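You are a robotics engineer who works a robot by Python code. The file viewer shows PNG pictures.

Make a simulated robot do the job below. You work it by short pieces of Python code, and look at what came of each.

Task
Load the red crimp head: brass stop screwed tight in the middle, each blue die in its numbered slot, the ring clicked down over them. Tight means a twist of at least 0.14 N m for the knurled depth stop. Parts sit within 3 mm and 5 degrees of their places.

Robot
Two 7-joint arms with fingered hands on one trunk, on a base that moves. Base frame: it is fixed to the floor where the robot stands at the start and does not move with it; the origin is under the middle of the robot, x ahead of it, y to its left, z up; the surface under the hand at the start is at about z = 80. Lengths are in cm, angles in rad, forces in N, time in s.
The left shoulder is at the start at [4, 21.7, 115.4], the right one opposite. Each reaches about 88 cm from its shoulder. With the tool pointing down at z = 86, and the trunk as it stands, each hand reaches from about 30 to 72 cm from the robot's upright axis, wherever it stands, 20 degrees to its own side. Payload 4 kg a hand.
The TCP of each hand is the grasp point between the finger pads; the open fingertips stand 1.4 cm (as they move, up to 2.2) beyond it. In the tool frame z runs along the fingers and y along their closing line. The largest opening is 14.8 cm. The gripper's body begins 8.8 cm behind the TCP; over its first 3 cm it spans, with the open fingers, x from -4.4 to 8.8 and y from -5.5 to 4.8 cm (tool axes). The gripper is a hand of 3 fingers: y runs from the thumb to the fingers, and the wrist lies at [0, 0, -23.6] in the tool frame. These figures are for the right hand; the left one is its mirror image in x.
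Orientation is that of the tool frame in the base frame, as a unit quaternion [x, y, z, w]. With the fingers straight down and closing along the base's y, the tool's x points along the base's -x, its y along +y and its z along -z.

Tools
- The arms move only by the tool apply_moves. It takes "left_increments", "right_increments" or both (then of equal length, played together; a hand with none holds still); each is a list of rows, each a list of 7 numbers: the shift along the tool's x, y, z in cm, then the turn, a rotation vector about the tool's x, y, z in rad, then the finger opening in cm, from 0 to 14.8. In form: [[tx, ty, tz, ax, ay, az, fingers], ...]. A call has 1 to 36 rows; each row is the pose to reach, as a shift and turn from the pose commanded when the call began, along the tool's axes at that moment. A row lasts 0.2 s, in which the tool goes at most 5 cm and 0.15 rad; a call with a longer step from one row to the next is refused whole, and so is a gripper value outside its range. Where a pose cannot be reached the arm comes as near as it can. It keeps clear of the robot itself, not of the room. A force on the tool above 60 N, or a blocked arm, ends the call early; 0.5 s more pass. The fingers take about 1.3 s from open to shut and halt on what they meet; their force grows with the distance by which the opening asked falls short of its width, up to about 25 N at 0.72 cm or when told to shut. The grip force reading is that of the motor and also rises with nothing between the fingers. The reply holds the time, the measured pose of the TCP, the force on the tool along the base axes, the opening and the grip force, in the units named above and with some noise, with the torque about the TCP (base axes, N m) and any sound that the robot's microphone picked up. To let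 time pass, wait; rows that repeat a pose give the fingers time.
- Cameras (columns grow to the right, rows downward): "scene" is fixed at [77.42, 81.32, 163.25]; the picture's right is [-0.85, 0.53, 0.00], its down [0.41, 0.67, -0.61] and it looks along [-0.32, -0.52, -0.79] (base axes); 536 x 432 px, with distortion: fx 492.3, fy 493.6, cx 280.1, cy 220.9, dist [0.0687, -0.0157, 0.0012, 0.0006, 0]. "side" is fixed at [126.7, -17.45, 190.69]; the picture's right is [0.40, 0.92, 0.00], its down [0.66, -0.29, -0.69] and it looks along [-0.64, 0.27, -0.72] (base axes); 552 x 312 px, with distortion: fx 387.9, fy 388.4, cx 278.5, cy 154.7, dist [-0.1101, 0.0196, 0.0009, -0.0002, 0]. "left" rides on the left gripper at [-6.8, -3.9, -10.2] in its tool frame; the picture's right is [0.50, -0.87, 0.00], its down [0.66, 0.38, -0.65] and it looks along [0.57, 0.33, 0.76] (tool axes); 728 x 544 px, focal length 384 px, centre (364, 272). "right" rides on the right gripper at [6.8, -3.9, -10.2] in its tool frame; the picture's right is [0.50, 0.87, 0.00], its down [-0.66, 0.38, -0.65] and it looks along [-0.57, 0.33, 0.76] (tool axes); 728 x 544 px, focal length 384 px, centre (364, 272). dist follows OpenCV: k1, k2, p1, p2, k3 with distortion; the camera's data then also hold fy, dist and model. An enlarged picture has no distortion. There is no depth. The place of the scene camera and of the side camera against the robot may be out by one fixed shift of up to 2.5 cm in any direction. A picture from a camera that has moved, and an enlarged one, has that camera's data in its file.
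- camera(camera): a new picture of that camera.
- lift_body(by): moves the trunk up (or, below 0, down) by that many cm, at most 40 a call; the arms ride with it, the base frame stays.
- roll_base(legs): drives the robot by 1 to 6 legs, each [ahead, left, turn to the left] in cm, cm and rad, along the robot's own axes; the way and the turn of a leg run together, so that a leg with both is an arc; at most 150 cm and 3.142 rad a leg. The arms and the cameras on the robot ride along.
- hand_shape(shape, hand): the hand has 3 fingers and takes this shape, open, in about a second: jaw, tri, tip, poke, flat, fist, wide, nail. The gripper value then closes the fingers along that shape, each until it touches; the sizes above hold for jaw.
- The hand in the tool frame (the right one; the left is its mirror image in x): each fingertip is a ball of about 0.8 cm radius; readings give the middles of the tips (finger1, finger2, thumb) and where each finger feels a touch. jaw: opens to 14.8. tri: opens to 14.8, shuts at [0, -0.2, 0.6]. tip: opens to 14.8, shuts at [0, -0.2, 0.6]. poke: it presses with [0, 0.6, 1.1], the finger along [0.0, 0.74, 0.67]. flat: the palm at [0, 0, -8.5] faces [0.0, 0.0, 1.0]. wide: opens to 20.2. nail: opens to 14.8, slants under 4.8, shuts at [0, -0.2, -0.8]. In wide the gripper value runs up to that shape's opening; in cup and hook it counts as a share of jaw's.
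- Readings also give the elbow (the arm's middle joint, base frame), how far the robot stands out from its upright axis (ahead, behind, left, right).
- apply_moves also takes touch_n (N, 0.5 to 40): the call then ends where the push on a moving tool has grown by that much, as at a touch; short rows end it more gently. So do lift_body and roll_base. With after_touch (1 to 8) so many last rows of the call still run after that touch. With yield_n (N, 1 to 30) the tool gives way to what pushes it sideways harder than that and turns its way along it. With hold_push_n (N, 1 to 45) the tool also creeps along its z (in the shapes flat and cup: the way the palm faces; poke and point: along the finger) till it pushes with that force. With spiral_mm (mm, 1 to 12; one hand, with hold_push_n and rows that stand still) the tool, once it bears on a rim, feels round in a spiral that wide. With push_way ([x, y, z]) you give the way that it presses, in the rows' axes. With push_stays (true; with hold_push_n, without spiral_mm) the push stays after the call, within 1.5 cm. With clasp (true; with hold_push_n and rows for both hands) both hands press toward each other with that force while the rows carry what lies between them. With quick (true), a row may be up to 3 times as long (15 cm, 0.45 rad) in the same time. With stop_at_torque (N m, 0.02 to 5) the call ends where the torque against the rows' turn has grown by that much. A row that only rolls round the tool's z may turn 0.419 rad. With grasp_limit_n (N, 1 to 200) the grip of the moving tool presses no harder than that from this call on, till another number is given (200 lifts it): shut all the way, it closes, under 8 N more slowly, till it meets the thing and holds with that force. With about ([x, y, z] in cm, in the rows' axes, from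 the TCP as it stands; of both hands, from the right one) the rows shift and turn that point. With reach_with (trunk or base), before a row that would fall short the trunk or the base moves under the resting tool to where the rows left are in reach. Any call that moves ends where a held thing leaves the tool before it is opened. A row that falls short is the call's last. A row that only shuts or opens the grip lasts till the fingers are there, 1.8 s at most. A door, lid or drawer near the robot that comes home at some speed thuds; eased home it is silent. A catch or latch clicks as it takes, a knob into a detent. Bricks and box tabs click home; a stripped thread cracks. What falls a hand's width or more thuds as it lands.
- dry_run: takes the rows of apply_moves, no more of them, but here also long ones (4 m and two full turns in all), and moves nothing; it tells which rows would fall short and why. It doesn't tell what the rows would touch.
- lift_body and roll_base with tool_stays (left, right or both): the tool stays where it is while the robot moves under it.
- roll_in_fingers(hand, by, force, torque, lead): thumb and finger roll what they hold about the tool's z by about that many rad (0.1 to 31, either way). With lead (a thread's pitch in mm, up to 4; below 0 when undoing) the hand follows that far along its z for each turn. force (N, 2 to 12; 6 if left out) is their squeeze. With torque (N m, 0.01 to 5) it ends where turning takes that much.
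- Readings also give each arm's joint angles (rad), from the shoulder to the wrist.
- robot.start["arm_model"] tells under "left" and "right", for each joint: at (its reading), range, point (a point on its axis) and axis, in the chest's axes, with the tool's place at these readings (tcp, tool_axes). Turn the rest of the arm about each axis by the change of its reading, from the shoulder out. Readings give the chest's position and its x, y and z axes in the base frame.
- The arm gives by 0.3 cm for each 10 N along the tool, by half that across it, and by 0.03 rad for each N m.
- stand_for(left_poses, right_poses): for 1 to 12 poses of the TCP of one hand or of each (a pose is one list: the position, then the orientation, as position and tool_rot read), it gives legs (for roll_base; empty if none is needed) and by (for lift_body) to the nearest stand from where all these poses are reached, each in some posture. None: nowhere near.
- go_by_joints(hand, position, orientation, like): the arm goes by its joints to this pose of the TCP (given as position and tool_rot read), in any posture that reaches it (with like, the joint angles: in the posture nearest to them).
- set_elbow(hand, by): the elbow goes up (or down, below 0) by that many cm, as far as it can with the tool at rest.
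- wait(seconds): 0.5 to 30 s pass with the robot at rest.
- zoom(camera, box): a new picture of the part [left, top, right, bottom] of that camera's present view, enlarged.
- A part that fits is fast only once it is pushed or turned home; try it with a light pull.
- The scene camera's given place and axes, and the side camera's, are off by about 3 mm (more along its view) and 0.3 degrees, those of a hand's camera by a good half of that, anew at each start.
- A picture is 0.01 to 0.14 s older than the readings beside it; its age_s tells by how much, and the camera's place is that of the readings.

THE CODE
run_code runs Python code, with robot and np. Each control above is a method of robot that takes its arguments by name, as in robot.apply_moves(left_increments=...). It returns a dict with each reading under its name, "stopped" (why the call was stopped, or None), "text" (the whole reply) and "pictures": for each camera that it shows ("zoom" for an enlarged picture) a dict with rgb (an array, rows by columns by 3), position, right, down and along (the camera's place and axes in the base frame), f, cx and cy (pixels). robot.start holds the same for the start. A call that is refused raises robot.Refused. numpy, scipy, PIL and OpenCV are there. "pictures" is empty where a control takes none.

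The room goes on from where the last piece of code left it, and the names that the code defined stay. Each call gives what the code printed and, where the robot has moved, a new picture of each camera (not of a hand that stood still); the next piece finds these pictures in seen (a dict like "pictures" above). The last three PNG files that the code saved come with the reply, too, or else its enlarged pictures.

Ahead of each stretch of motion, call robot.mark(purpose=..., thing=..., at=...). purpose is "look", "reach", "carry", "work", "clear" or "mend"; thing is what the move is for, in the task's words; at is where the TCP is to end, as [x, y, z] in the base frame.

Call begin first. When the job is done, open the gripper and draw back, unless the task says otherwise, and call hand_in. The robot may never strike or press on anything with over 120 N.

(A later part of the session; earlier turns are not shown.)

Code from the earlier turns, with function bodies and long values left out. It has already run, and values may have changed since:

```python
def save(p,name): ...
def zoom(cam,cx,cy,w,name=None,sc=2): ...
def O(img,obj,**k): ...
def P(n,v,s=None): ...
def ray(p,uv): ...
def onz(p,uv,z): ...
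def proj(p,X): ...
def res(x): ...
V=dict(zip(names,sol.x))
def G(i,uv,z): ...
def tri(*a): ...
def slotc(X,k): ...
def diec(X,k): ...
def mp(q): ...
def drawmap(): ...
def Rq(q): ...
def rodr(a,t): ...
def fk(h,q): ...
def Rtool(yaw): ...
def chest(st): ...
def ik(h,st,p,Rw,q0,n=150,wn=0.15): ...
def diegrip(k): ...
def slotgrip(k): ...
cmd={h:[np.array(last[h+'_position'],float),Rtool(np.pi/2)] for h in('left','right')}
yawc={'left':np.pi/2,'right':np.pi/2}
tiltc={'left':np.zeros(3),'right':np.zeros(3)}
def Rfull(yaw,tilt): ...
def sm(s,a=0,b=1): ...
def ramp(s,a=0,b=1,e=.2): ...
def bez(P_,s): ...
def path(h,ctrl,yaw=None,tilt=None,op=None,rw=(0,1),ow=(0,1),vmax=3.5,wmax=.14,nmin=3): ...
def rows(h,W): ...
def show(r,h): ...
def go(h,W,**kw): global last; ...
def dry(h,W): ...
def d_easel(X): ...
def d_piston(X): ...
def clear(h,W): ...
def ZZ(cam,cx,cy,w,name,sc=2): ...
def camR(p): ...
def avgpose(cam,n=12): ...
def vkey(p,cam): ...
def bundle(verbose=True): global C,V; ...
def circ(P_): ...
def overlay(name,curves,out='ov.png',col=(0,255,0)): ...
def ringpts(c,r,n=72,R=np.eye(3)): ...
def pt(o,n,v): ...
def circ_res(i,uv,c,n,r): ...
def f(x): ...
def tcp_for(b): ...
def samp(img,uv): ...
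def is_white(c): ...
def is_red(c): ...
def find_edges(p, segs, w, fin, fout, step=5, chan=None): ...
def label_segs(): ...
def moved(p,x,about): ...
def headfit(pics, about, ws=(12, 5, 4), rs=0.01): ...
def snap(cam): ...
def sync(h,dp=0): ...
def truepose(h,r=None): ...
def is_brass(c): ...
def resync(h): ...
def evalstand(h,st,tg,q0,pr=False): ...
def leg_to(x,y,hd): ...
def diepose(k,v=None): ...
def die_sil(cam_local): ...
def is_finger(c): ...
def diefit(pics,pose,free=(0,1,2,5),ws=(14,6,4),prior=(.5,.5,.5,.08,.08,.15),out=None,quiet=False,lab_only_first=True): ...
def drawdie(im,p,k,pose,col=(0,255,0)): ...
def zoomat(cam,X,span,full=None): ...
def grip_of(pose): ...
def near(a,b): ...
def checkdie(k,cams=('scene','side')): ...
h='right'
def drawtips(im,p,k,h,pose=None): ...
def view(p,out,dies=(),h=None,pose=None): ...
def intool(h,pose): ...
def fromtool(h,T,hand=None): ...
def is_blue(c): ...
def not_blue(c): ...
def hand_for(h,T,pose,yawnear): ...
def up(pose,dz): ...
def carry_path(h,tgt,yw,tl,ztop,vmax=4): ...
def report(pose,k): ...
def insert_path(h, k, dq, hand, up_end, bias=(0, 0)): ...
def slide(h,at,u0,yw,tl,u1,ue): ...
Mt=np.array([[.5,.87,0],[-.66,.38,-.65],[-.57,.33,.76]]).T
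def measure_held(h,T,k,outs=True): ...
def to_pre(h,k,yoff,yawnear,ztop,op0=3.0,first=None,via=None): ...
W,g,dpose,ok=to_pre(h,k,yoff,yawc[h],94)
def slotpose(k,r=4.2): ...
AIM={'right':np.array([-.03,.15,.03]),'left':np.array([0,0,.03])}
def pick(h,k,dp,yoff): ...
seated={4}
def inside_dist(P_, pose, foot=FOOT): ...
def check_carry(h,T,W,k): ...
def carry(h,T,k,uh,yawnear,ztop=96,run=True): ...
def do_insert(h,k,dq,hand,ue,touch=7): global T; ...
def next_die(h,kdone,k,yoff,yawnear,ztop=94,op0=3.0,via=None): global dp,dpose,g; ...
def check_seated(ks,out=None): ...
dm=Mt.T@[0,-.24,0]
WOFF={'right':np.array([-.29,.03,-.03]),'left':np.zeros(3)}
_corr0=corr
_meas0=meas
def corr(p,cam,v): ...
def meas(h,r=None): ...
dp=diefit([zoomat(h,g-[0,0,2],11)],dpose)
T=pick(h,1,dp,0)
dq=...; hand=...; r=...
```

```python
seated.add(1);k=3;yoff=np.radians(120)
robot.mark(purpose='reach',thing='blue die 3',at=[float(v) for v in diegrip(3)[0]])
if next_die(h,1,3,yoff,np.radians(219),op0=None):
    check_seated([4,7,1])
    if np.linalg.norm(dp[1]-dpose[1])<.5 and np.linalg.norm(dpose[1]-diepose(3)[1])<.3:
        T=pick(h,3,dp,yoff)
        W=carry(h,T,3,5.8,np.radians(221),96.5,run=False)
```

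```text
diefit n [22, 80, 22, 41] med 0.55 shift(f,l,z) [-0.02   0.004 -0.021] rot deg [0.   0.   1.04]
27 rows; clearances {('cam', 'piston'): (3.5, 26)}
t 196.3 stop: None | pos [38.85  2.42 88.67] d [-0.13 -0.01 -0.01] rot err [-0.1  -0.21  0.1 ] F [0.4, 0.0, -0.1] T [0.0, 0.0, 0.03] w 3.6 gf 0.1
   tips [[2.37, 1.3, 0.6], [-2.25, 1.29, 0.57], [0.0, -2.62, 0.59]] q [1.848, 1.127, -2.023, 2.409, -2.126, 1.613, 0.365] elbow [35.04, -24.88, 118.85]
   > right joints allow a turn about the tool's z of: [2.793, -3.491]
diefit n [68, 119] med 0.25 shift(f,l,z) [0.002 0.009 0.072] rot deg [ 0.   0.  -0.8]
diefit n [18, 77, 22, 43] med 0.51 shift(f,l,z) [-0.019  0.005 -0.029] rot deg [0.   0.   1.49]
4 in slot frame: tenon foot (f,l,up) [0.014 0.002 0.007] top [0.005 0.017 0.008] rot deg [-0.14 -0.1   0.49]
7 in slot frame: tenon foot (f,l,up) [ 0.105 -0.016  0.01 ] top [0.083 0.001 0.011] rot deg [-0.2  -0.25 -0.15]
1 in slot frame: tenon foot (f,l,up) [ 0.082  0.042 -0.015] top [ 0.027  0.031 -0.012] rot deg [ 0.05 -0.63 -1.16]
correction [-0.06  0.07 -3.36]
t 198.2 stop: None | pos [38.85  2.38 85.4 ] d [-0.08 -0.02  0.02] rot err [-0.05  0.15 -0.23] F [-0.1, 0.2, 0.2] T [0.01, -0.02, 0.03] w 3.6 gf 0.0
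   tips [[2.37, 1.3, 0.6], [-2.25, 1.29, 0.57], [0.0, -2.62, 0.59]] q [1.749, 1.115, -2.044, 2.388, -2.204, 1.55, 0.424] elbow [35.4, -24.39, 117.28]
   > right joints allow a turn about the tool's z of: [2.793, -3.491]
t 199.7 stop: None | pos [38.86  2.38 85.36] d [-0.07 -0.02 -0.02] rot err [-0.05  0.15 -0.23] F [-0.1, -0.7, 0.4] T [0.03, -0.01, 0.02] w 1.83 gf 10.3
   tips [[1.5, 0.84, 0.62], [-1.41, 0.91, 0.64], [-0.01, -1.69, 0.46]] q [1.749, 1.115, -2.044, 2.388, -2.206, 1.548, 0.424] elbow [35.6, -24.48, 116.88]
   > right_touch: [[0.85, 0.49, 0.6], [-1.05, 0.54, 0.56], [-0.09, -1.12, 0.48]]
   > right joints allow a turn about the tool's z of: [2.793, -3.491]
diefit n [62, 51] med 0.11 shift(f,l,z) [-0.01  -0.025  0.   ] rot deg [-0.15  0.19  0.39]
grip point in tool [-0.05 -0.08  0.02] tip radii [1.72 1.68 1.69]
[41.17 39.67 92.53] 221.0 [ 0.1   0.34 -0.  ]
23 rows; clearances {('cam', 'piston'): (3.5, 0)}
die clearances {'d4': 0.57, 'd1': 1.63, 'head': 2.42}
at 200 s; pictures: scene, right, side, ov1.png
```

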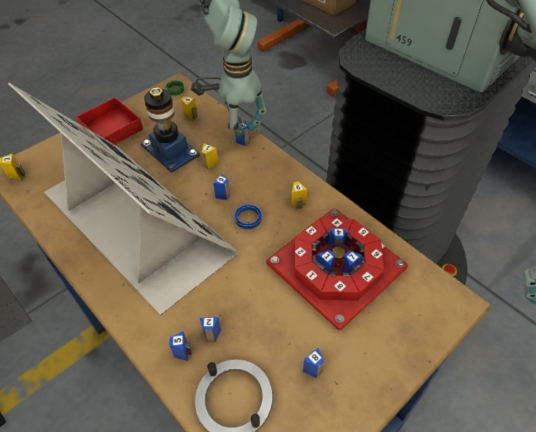

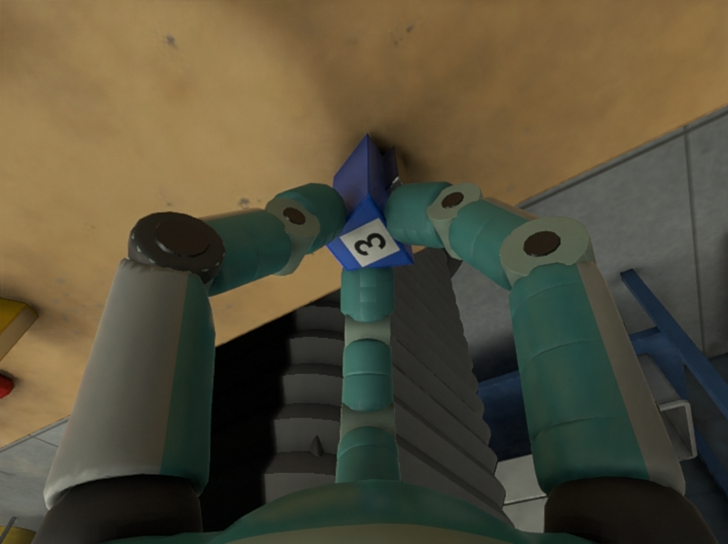

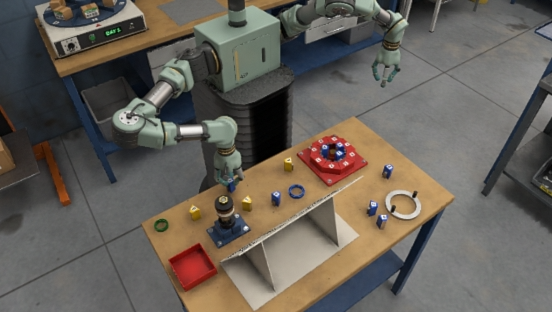

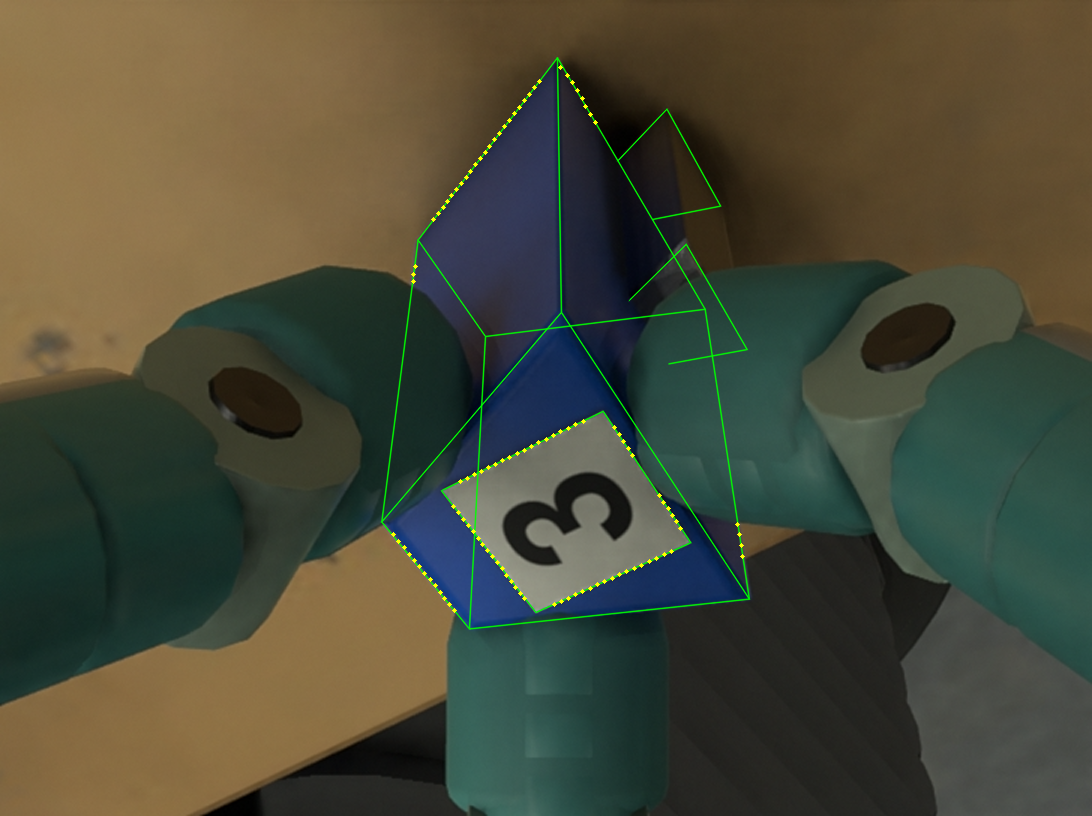

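```python
r=carry(h,T,3,5.9,np.radians(221),97)
dq,hand=measure_held(h,T,3)
```

```text
[41.17 39.67 92.63] 221.0 [ 0.1   0.34 -0.  ]
23 rows; clearances {('cam', 'piston'): (3.5, 0)}
die clearances {'d1': 1.63, 'd4': 0.67, 'head': 2.52}
t 205.5 stop: None | pos [40.93 39.64 92.41] d [-0.24 -0.03 -0.22] rot err [-0.   -0.13 -0.15] F [0.0, 0.8, -2.9] T [0.02, 0.03, -0.03] w 1.74 gf 13.9
   tips [[1.25, 0.69, 0.6], [-1.4, 0.8, 0.6], [0.04, -1.69, 0.59]] q [1.761, 0.052, -1.784, 1.574, -1.869, 1.635, 0.565] elbow [43.22, 12.0, 121.24]
   > right_touch: [[0.87, 0.49, 0.61], [-0.96, 0.49, 0.58], [-0.03, -1.21, 0.58]]
   > right joints allow a turn about the tool's z of: [2.967, -3.491]
headfit labels [1, 2, 3, 5, 6, 8] n 113 med 0.61 dp [ 0.171 -0.013 -0.038] dr deg [-0.02 -0.1  -0.01]
diefit n [57, 51] med 0.16 shift(f,l,z) [-0.    -0.008  0.003] rot deg [-0.38  0.93 -0.94]
in slot frame: tenon foot (f,l,up) [-0.014 -0.159  5.84 ] top [ 0.073 -0.114  5.833] rot deg [-0.6   0.99 -1.1 ]
diefit n [57, 51, 14, 30, 17, 21] med 0.45 shift(f,l,z) [ 0.028  0.044 -0.067] rot deg [-0.2  -0.   -0.07]
in slot frame: tenon foot (f,l,up) [ 0.013 -0.13   5.773] top [ 0.1   -0.068  5.765] rot deg [-0.8   0.99 -1.16]
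at 205 s; pictures: scene, right, side, ov1.png, ov2.png, ov3.png
```

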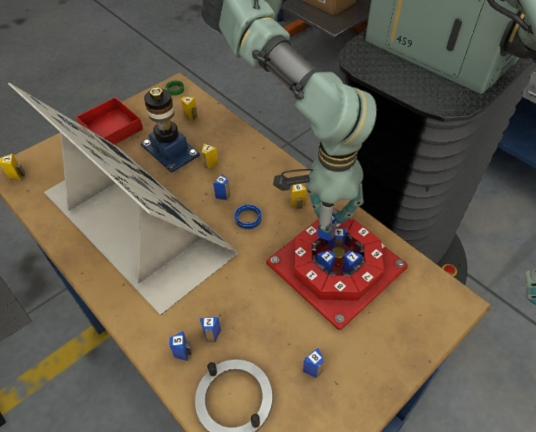

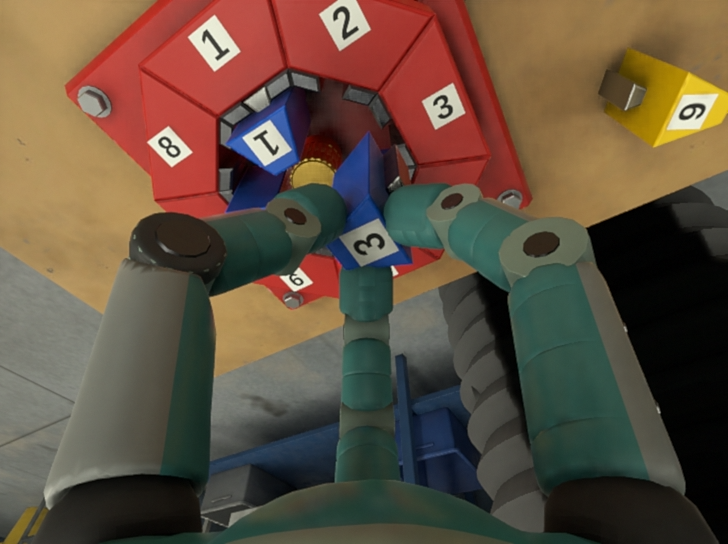

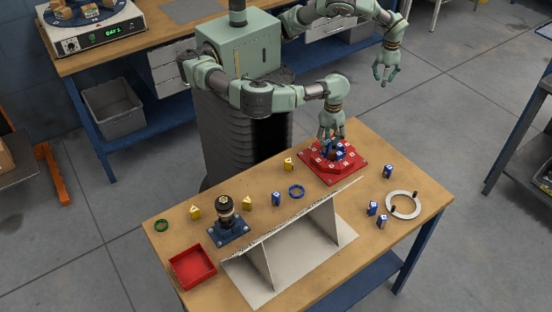

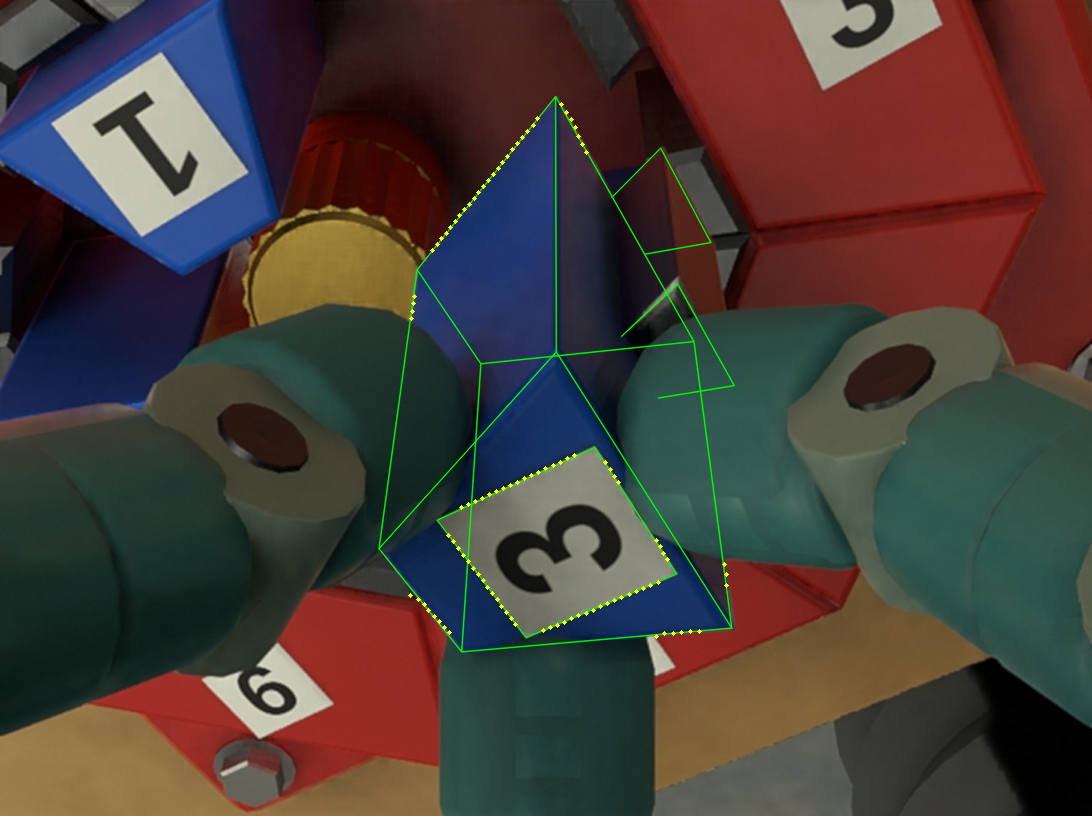

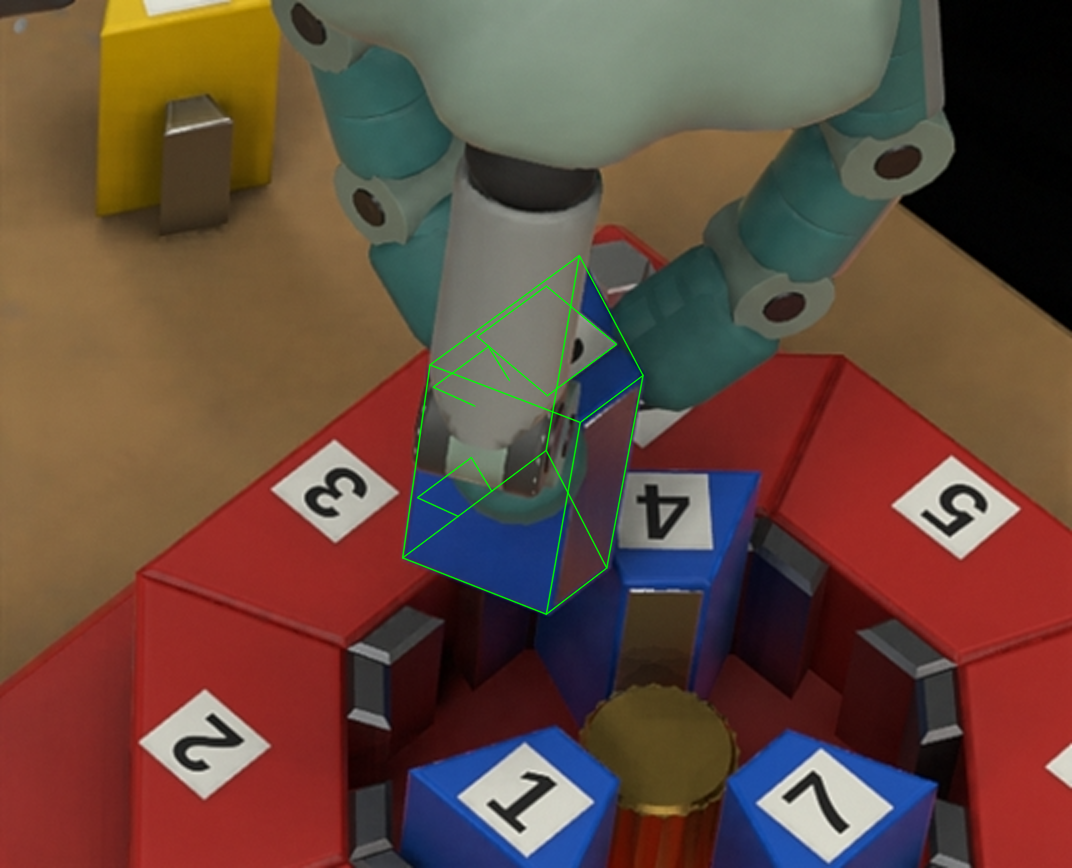

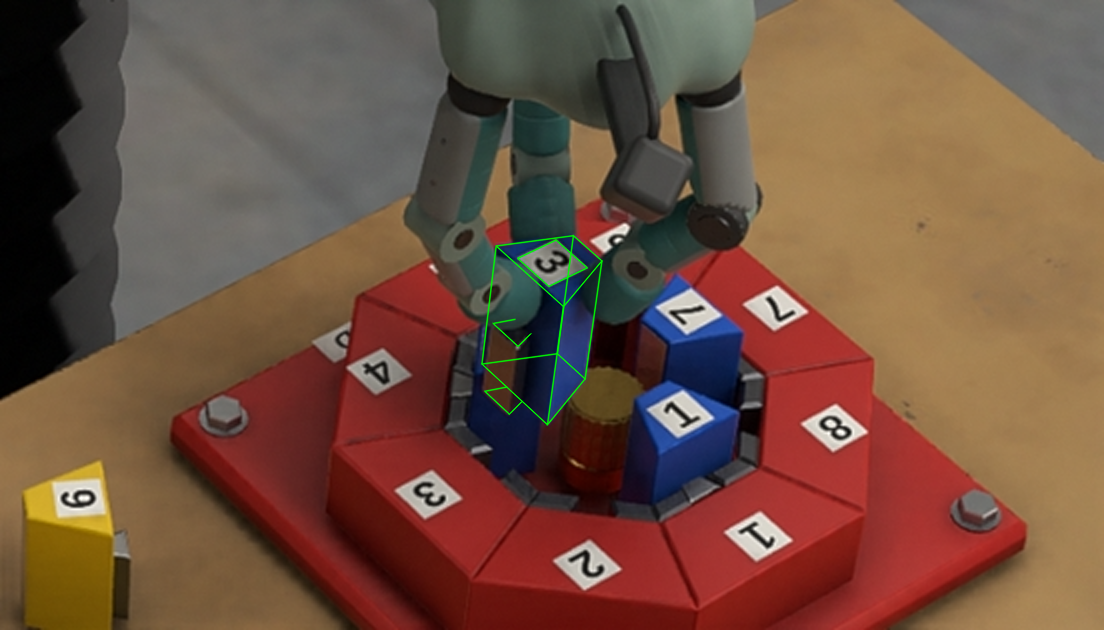

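```python
def do_insert2(h,k,dq,hand,ue,touch=5):
    global T
    T=(hand[1].T@dq[0],hand[1].T@(dq[1]-hand[0]))
    at,u0,yw,tl=insert_path(h,k,dq,hand,0)
    W=path(h,[at(u0-.1),at(5.45)],yaw=yw,tilt=tl,vmax=.3,nmin=3)
    W+=[(at(u),yw,tl,0.0) for u in [5.2,4.9,4.5,4.1,3.7,3.35,3.1,2.9,2.7,2.45,2.15,1.85,1.6,1.35] if u>ue+.08]+[(at(ue),yw,tl,0.0)]
    return go(h,[(p,y,t,0.0) for p,y,t,o in W],touch_n=touch)
r=do_insert2(h,3,dq,hand,1.5)
dq,hand=measure_held(h,T,3)
```

```text
t 209.4 stop: None | pos [40.89 39.67 88.34] d [-0.32  0.02  0.07] rot err [ 0.02 -0.28 -0.16] F [-0.1, 0.3, -2.8] T [0.02, -0.02, -0.02] w 1.72 gf 13.9
   tips [[1.25, 0.69, 0.6], [-1.4, 0.8, 0.6], [0.04, -1.69, 0.59]] q [1.679, 0.058, -1.815, 1.574, -1.913, 1.566, 0.581] elbow [43.68, 11.95, 118.42]
   > right_touch: [[0.82, 0.53, 0.69], [-0.99, 0.47, 0.56], [-0.12, -1.24, 0.66]]
   > right joints allow a turn about the tool's z of: [2.967, -3.491]
headfit labels [1, 2, 3, 4, 5, 6, 8] n 160 med 0.67 dp [ 0.015 -0.025  0.036] dr deg [ 0.04 -0.01  0.01]
diefit n [53, 41] med 0.08 shift(f,l,z) [ 0.011 -0.044  0.031] rot deg [ 0.41 -0.61 -0.02]
in slot frame: tenon foot (f,l,up) [ 0.101 -0.05   1.55 ] top [ 0.041 -0.078  1.554] rot deg [ 0.33 -0.68 -0.01]
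diefit n [53, 41, 15, 23, 17, 14] med 0.35 shift(f,l,z) [ 0.026  0.04  -0.059] rot deg [-0.14 -0.15 -0.06]
in slot frame: tenon foot (f,l,up) [ 0.139 -0.019  1.488] top [ 0.067 -0.035  1.493] rot deg [ 0.18 -0.83 -0.07]
at 209 s; pictures: scene, right, side, ov1.png, ov2.png, ov3.png
```

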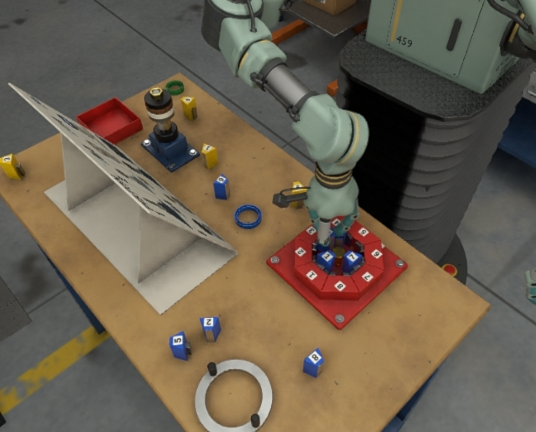

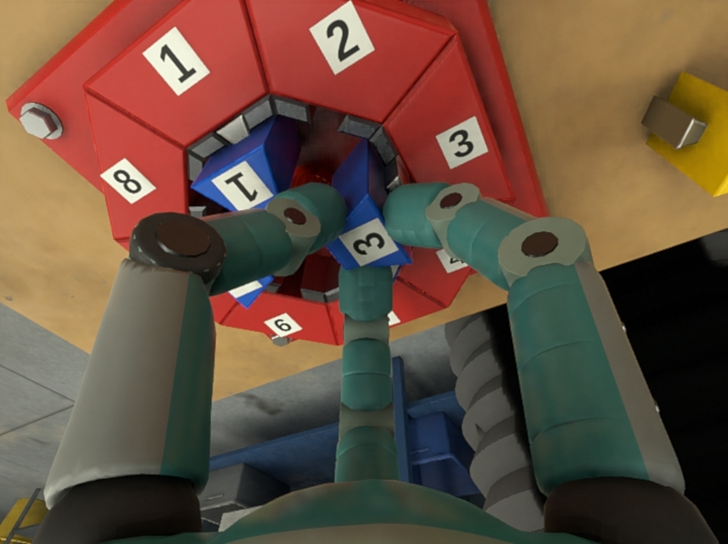

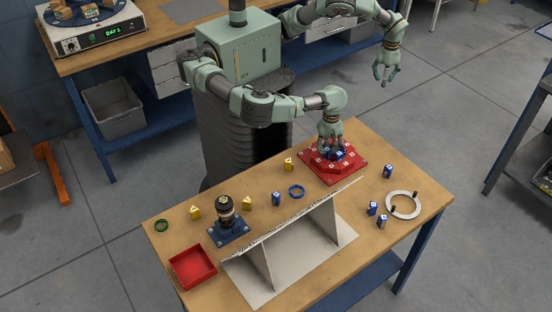

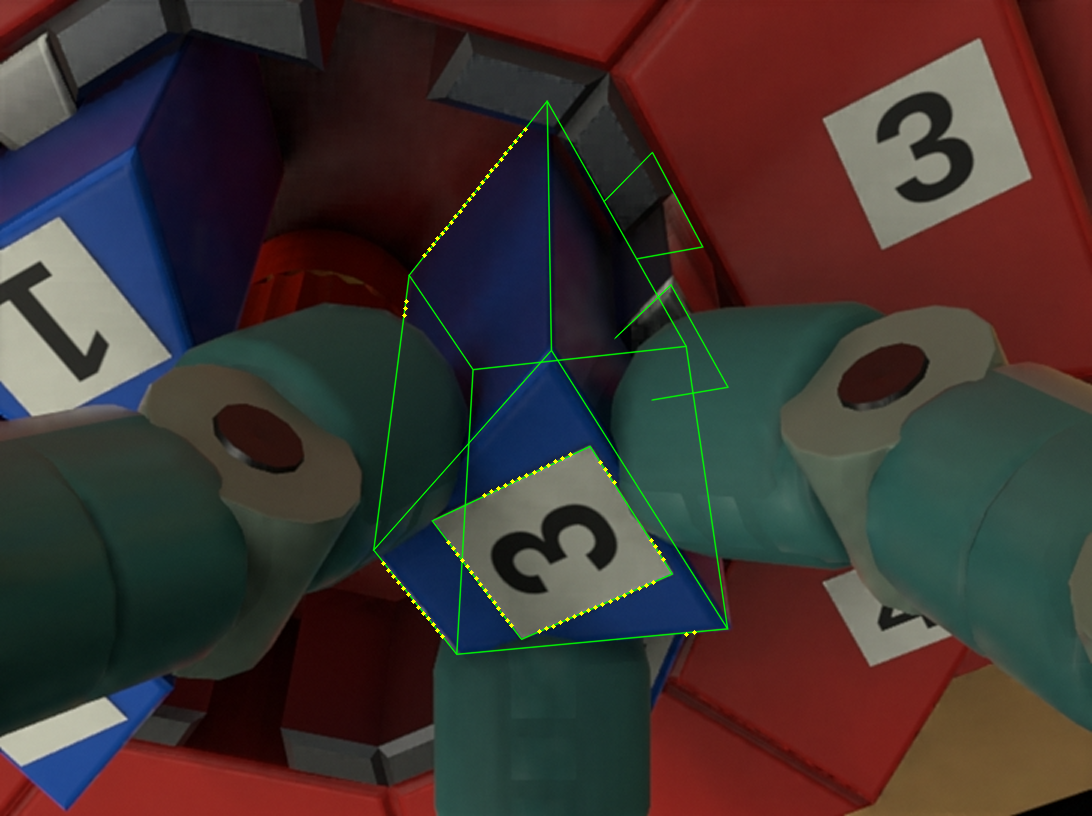

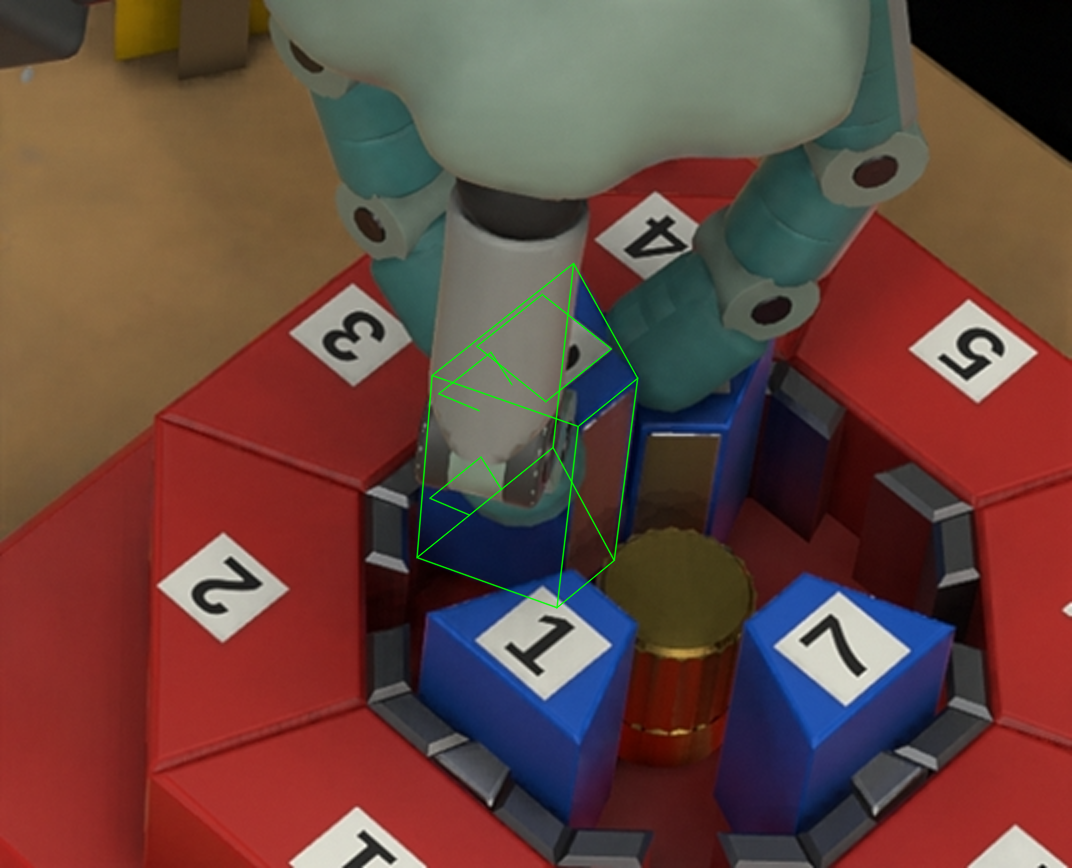

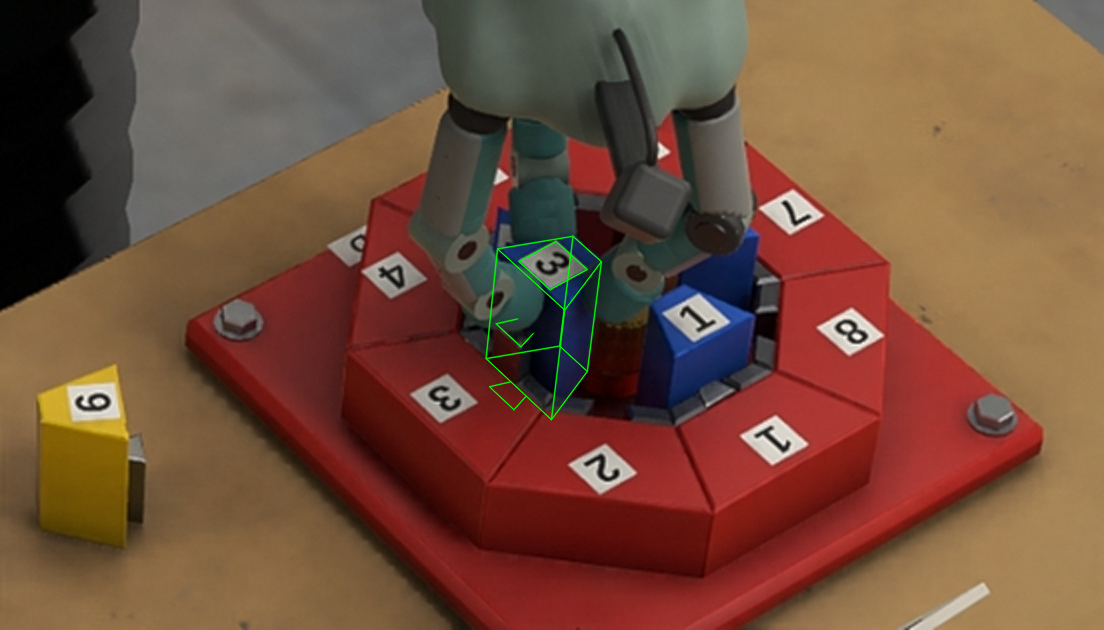

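```python
def release(h,k,dq,hand,op=2.8):
    robot.mark(purpose='clear',thing=f'blue die {k}',at=[float(v) for v in cmd[h][0]])
    r=go(h,[(cmd[h][0],yawc[h],tiltc[h],op)])
    sp=slotpose(k);Tl=(hand[1].T@sp[0],hand[1].T@(sp[1]-hand[0]));return measure_held(h,Tl,k)
dq,hand=release(h,3,dq,hand)
```

```text
t 210.5 stop: None | pos [40.93 39.72 88.39] d [-0.28  0.07  0.12] rot err [ 0.02 -0.28 -0.16] F [-0.3, 0.1, 0.7] T [0.03, -0.01, 0.0] w 2.73 gf 0.1
   tips [[1.84, 1.17, 0.6], [-1.92, 1.02, 0.58], [0.08, -2.16, 0.61]] q [1.681, 0.058, -1.813, 1.574, -1.911, 1.567, 0.579] elbow [43.68, 11.95, 118.42]
   > right joints allow a turn about the tool's z of: [2.967, -3.491]
headfit labels [1, 2, 3, 4, 5, 6, 8] n 164 med 0.67 dp [ 0.067 -0.043  0.034] dr deg [-0.04  0.01  0.01]
diefit n [66, 41] med 0.1 shift(f,l,z) [ 0.06  -0.058 -0.009] rot deg [ 0.11 -0.43  0.03]
in slot frame: tenon foot (f,l,up) [ 0.086 -0.05   0.05 ] top [ 0.055 -0.062  0.052] rot deg [ 0.14 -0.35  0.03]
diefit n [66, 41, 12, 13, 17, 17] med 0.19 shift(f,l,z) [ 0.008  0.012 -0.02 ] rot deg [-0.01 -0.11 -0.07]
in slot frame: tenon foot (f,l,up) [ 0.103 -0.037  0.028] top [ 0.062 -0.049  0.03 ] rot deg [ 0.13 -0.46 -0.04]
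at 210 s; pictures: scene, right, side, ov1.png, ov2.png, ov3.png
```

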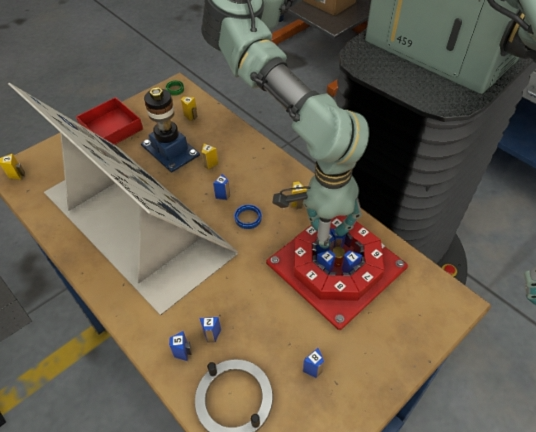

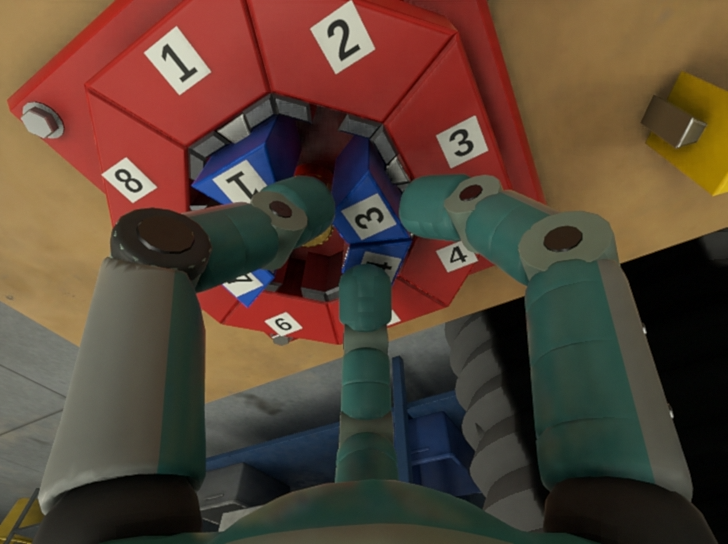

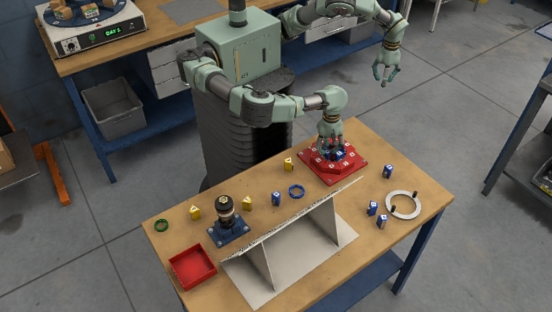

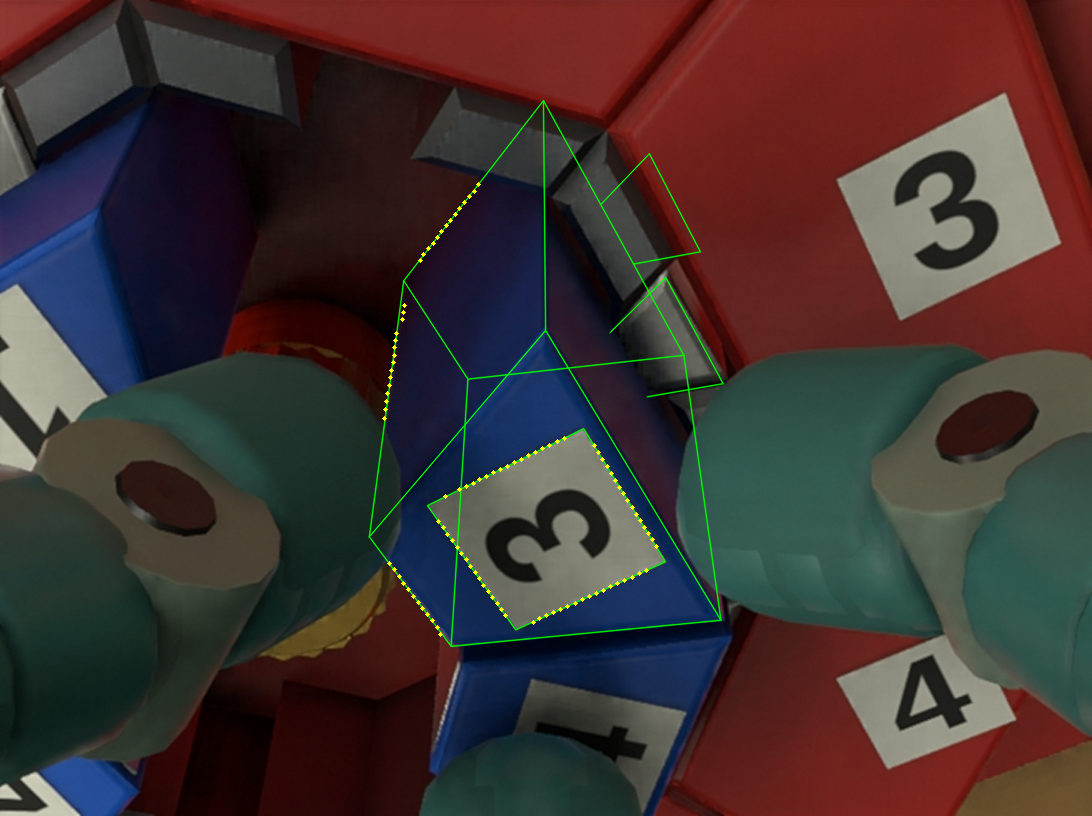

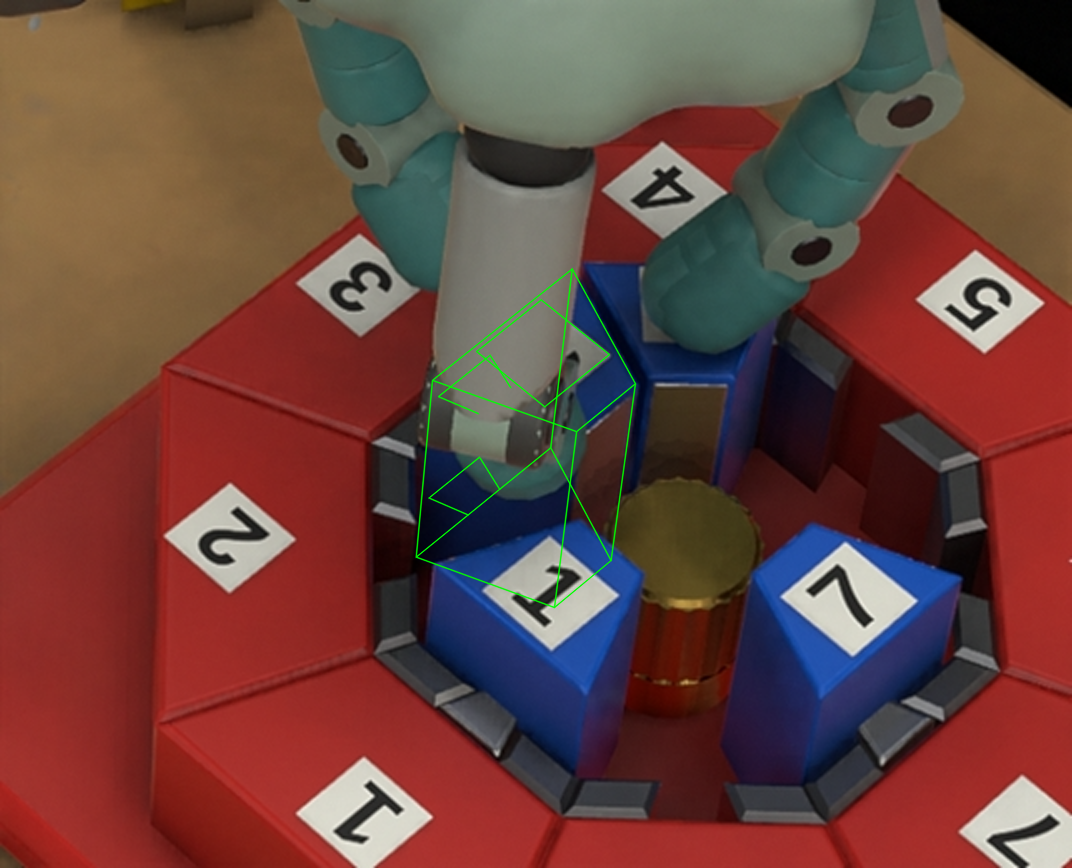

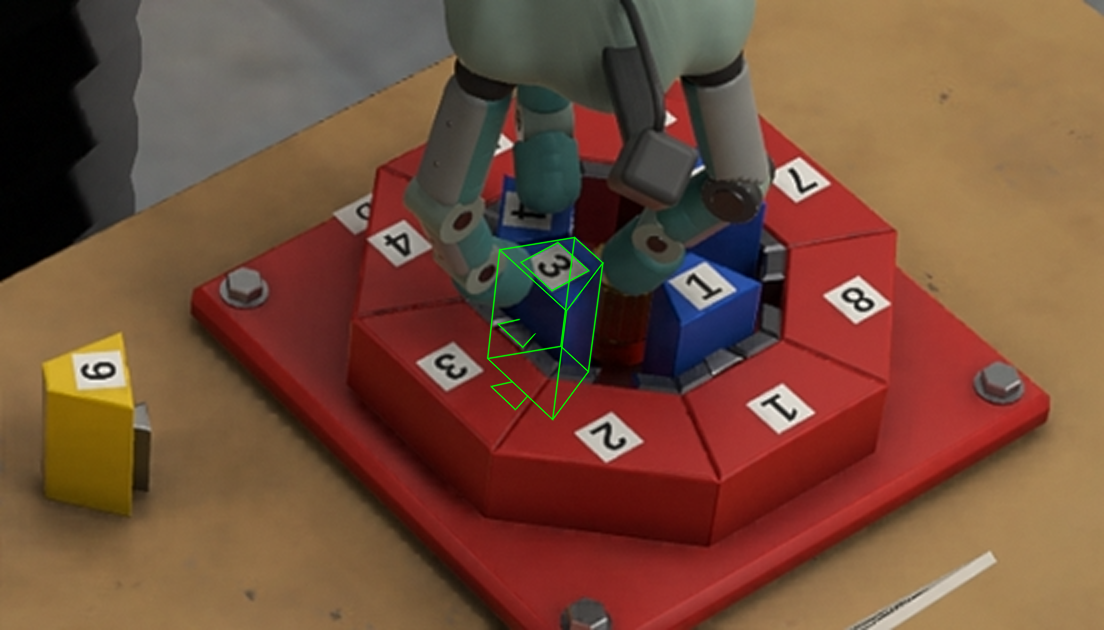

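```python
seated.add(3);k=6;yoff=np.radians(240)
if next_die(h,3,6,yoff,np.radians(356),op0=None):
    check_seated([4,7,1,3])
    if np.linalg.norm(dp[1]-dpose[1])<.5 and np.linalg.norm(dpose[1]-diepose(6)[1])<.3:
        T=pick(h,6,dp,yoff)
        W=carry(h,T,6,5.9,np.radians(206),97,run=False)
```

```text
diefit n [36, 72, 21, 53] med 0.4 shift(f,l,z) [-0.019 -0.007  0.013] rot deg [ 0.    0.   -0.75]
29 rows; clearances {}
t 217.1 stop: None | pos [50.89 14.97 88.76] d [-0.23 -0.09  0.04] rot err [-0.24  0.09 -0.14] F [-0.1, -0.9, -0.2] T [0.01, 0.03, -0.03] w 3.59 gf 0.0
   tips [[2.31, 1.29, 0.63], [-2.26, 1.28, 0.61], [0.04, -2.56, 0.55]] q [1.874, 0.651, -2.105, 1.847, -1.82, 1.395, -2.073] elbow [43.3, -10.41, 122.99]
   > right joints allow a turn about the tool's z of: [5.76, -0.873]
diefit n [71, 119] med 0.21 shift(f,l,z) [ 0.076 -0.035  0.123] rot deg [0.   0.   0.59]
diefit n [15, 63, 19, 45] med 0.48 shift(f,l,z) [-0.015 -0.007  0.006] rot deg [ 0.    0.   -0.97]
4 in slot frame: tenon foot (f,l,up) [-0.092  0.073  0.019] top [-0.009  0.021  0.013] rot deg [0.64 0.95 0.53]
7 in slot frame: tenon foot (f,l,up) [ 0.103 -0.013  0.011] top [0.082 0.002 0.013] rot deg [-0.18 -0.24 -0.17]
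1 in slot frame: tenon foot (f,l,up) [ 0.077  0.028 -0.017] top [ 0.028  0.028 -0.013] rot deg [-0.07 -0.56 -1.05]
3 in slot frame: tenon foot (f,l,up) [ 0.079 -0.079  0.016] top [ 0.085 -0.043  0.016] rot deg [-0.39  0.07  0.3 ]
correction [-0.04  0.21 -3.28]
t 219.0 stop: None | pos [50.76 15.19 85.34] d [-0.41  0.05 -0.13] rot err [-0.07  0.25 -0.32] F [-0.8, 0.5, -0.3] T [0.01, -0.01, 0.01] w 3.59 gf 0.0
   tips [[2.31, 1.29, 0.63], [-2.26, 1.28, 0.61], [0.04, -2.56, 0.55]] q [1.805, 0.639, -2.115, 1.833, -1.862, 1.342, -2.042] elbow [43.85, -9.07, 120.79]
   > right joints allow a turn about the tool's z of: [5.585, -0.873]
t 220.4 stop: None | pos [50.88 15.2  85.31] d [-0.29  0.06 -0.16] rot err [-0.07  0.25 -0.32] F [0.4, 0.4, -0.3] T [-0.03, 0.0, 0.0] w 1.79 gf 13.7
   tips [[1.35, 0.79, 0.61], [-1.48, 0.82, 0.67], [0.06, -1.67, 0.52]] q [1.803, 0.639, -2.115, 1.834, -1.864, 1.34, -2.04] elbow [43.85, -9.07, 120.79]
   > right_touch: [[0.97, 0.52, 0.56], [-0.99, 0.72, 0.57], [0.14, -1.06, 0.41]]
   > right joints allow a turn about the tool's z of: [5.585, -0.873]
diefit n [61, 66] med 0.21 shift(f,l,z) [-0.054  0.052 -0.18 ] rot deg [ 0.03  0.08 -0.48]
grip point in tool [-0.04  0.01 -0.08] tip radii [1.56 1.69 1.67]
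[38.01 44.49 92.53] 206.7 [ 0.12 -0.23  0.  ]
28 rows; clearances {}
die clearances {'d1': 2.65, 'd3': 2.42, 'd4': 1.54, 'd7': 0.67, 'head': 2.52}
at 220 s; pictures: scene, right, side, ov1.png
```

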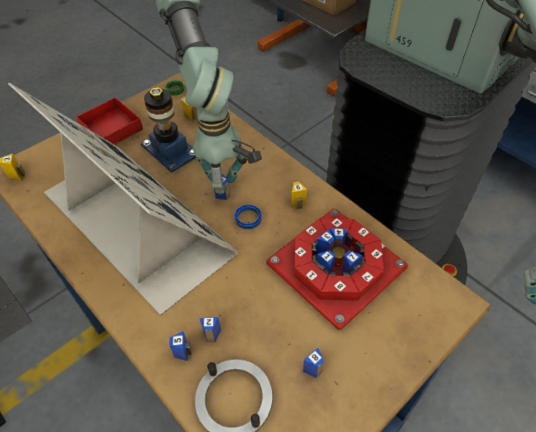

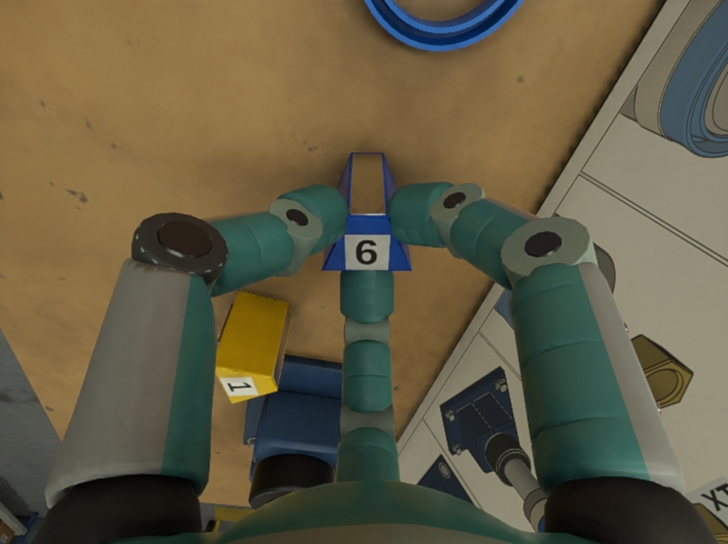

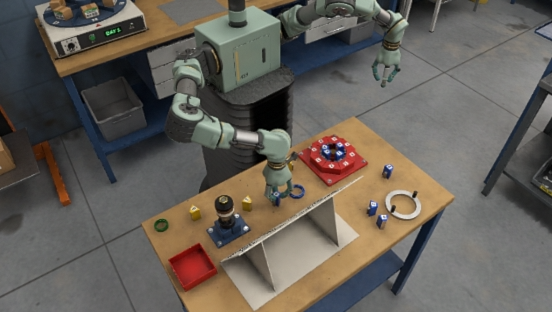

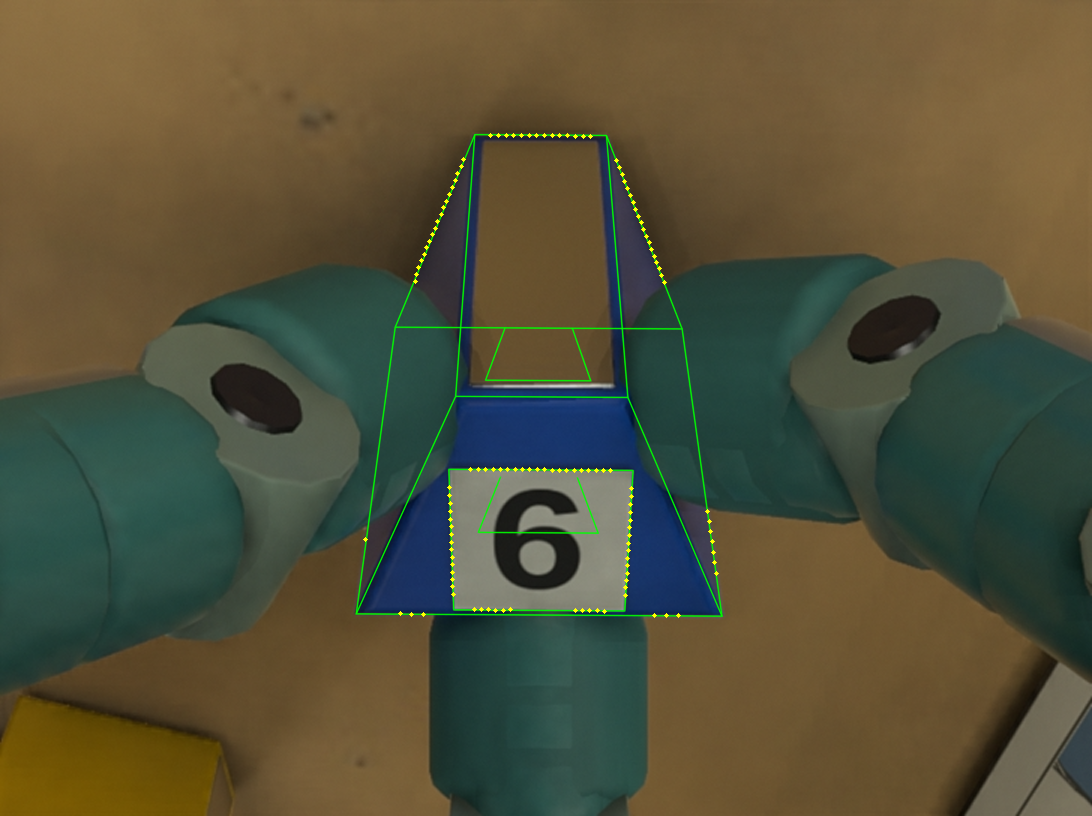

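```python
r=carry(h,T,6,5.9,np.radians(206),97.5)
dq,hand=measure_held(h,T,6)
```

```text
[38.01 44.49 92.53] 206.7 [ 0.12 -0.23  0.  ]
28 rows; clearances {}
die clearances {'d1': 2.68, 'd3': 2.53, 'd4': 1.56, 'd7': 0.67, 'head': 2.52}
t 226.9 stop: None | pos [37.67 44.68 92.64] d [-0.34  0.19  0.11] rot err [-0.08  0.07 -0.08] F [-1.1, 0.2, -2.3] T [-0.01, 0.02, 0.01] w 1.79 gf 14.1
   tips [[1.35, 0.79, 0.61], [-1.43, 0.79, 0.5], [0.06, -1.67, 0.52]] q [1.784, -0.098, -1.796, 1.477, -1.82, 1.611, 0.866] elbow [41.25, 17.02, 122.0]
   > right_touch: [[1.02, 0.46, 0.61], [-1.01, 0.57, 0.57], [0.04, -1.06, 0.51]]
   > right joints allow a turn about the tool's z of: [2.618, -3.84]
headfit labels [4, 5, 7, 8] n 79 med 0.61 dp [0.221 0.056 0.082] dr deg [-0.18  0.07 -0.02]
diefit n [53, 53] med 0.17 shift(f,l,z) [ 0.076 -0.003 -0.024] rot deg [0.72 0.2  0.91]
in slot frame: tenon foot (f,l,up) [-0.068  0.144  6.073] top [-0.053  0.112  6.072] rot deg [0.42 0.17 0.81]
diefit n [51, 55, 26, 64, 13, 29] med 0.48 shift(f,l,z) [-0.052  0.002 -0.07 ] rot deg [ 0.17 -0.23  0.55]
in slot frame: tenon foot (f,l,up) [-0.103  0.146  5.997] top [-0.107  0.102  5.997] rot deg [ 0.6  -0.06  1.36]
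at 227 s; pictures: scene, right, side, ov1.png, ov2.png, ov3.png
```

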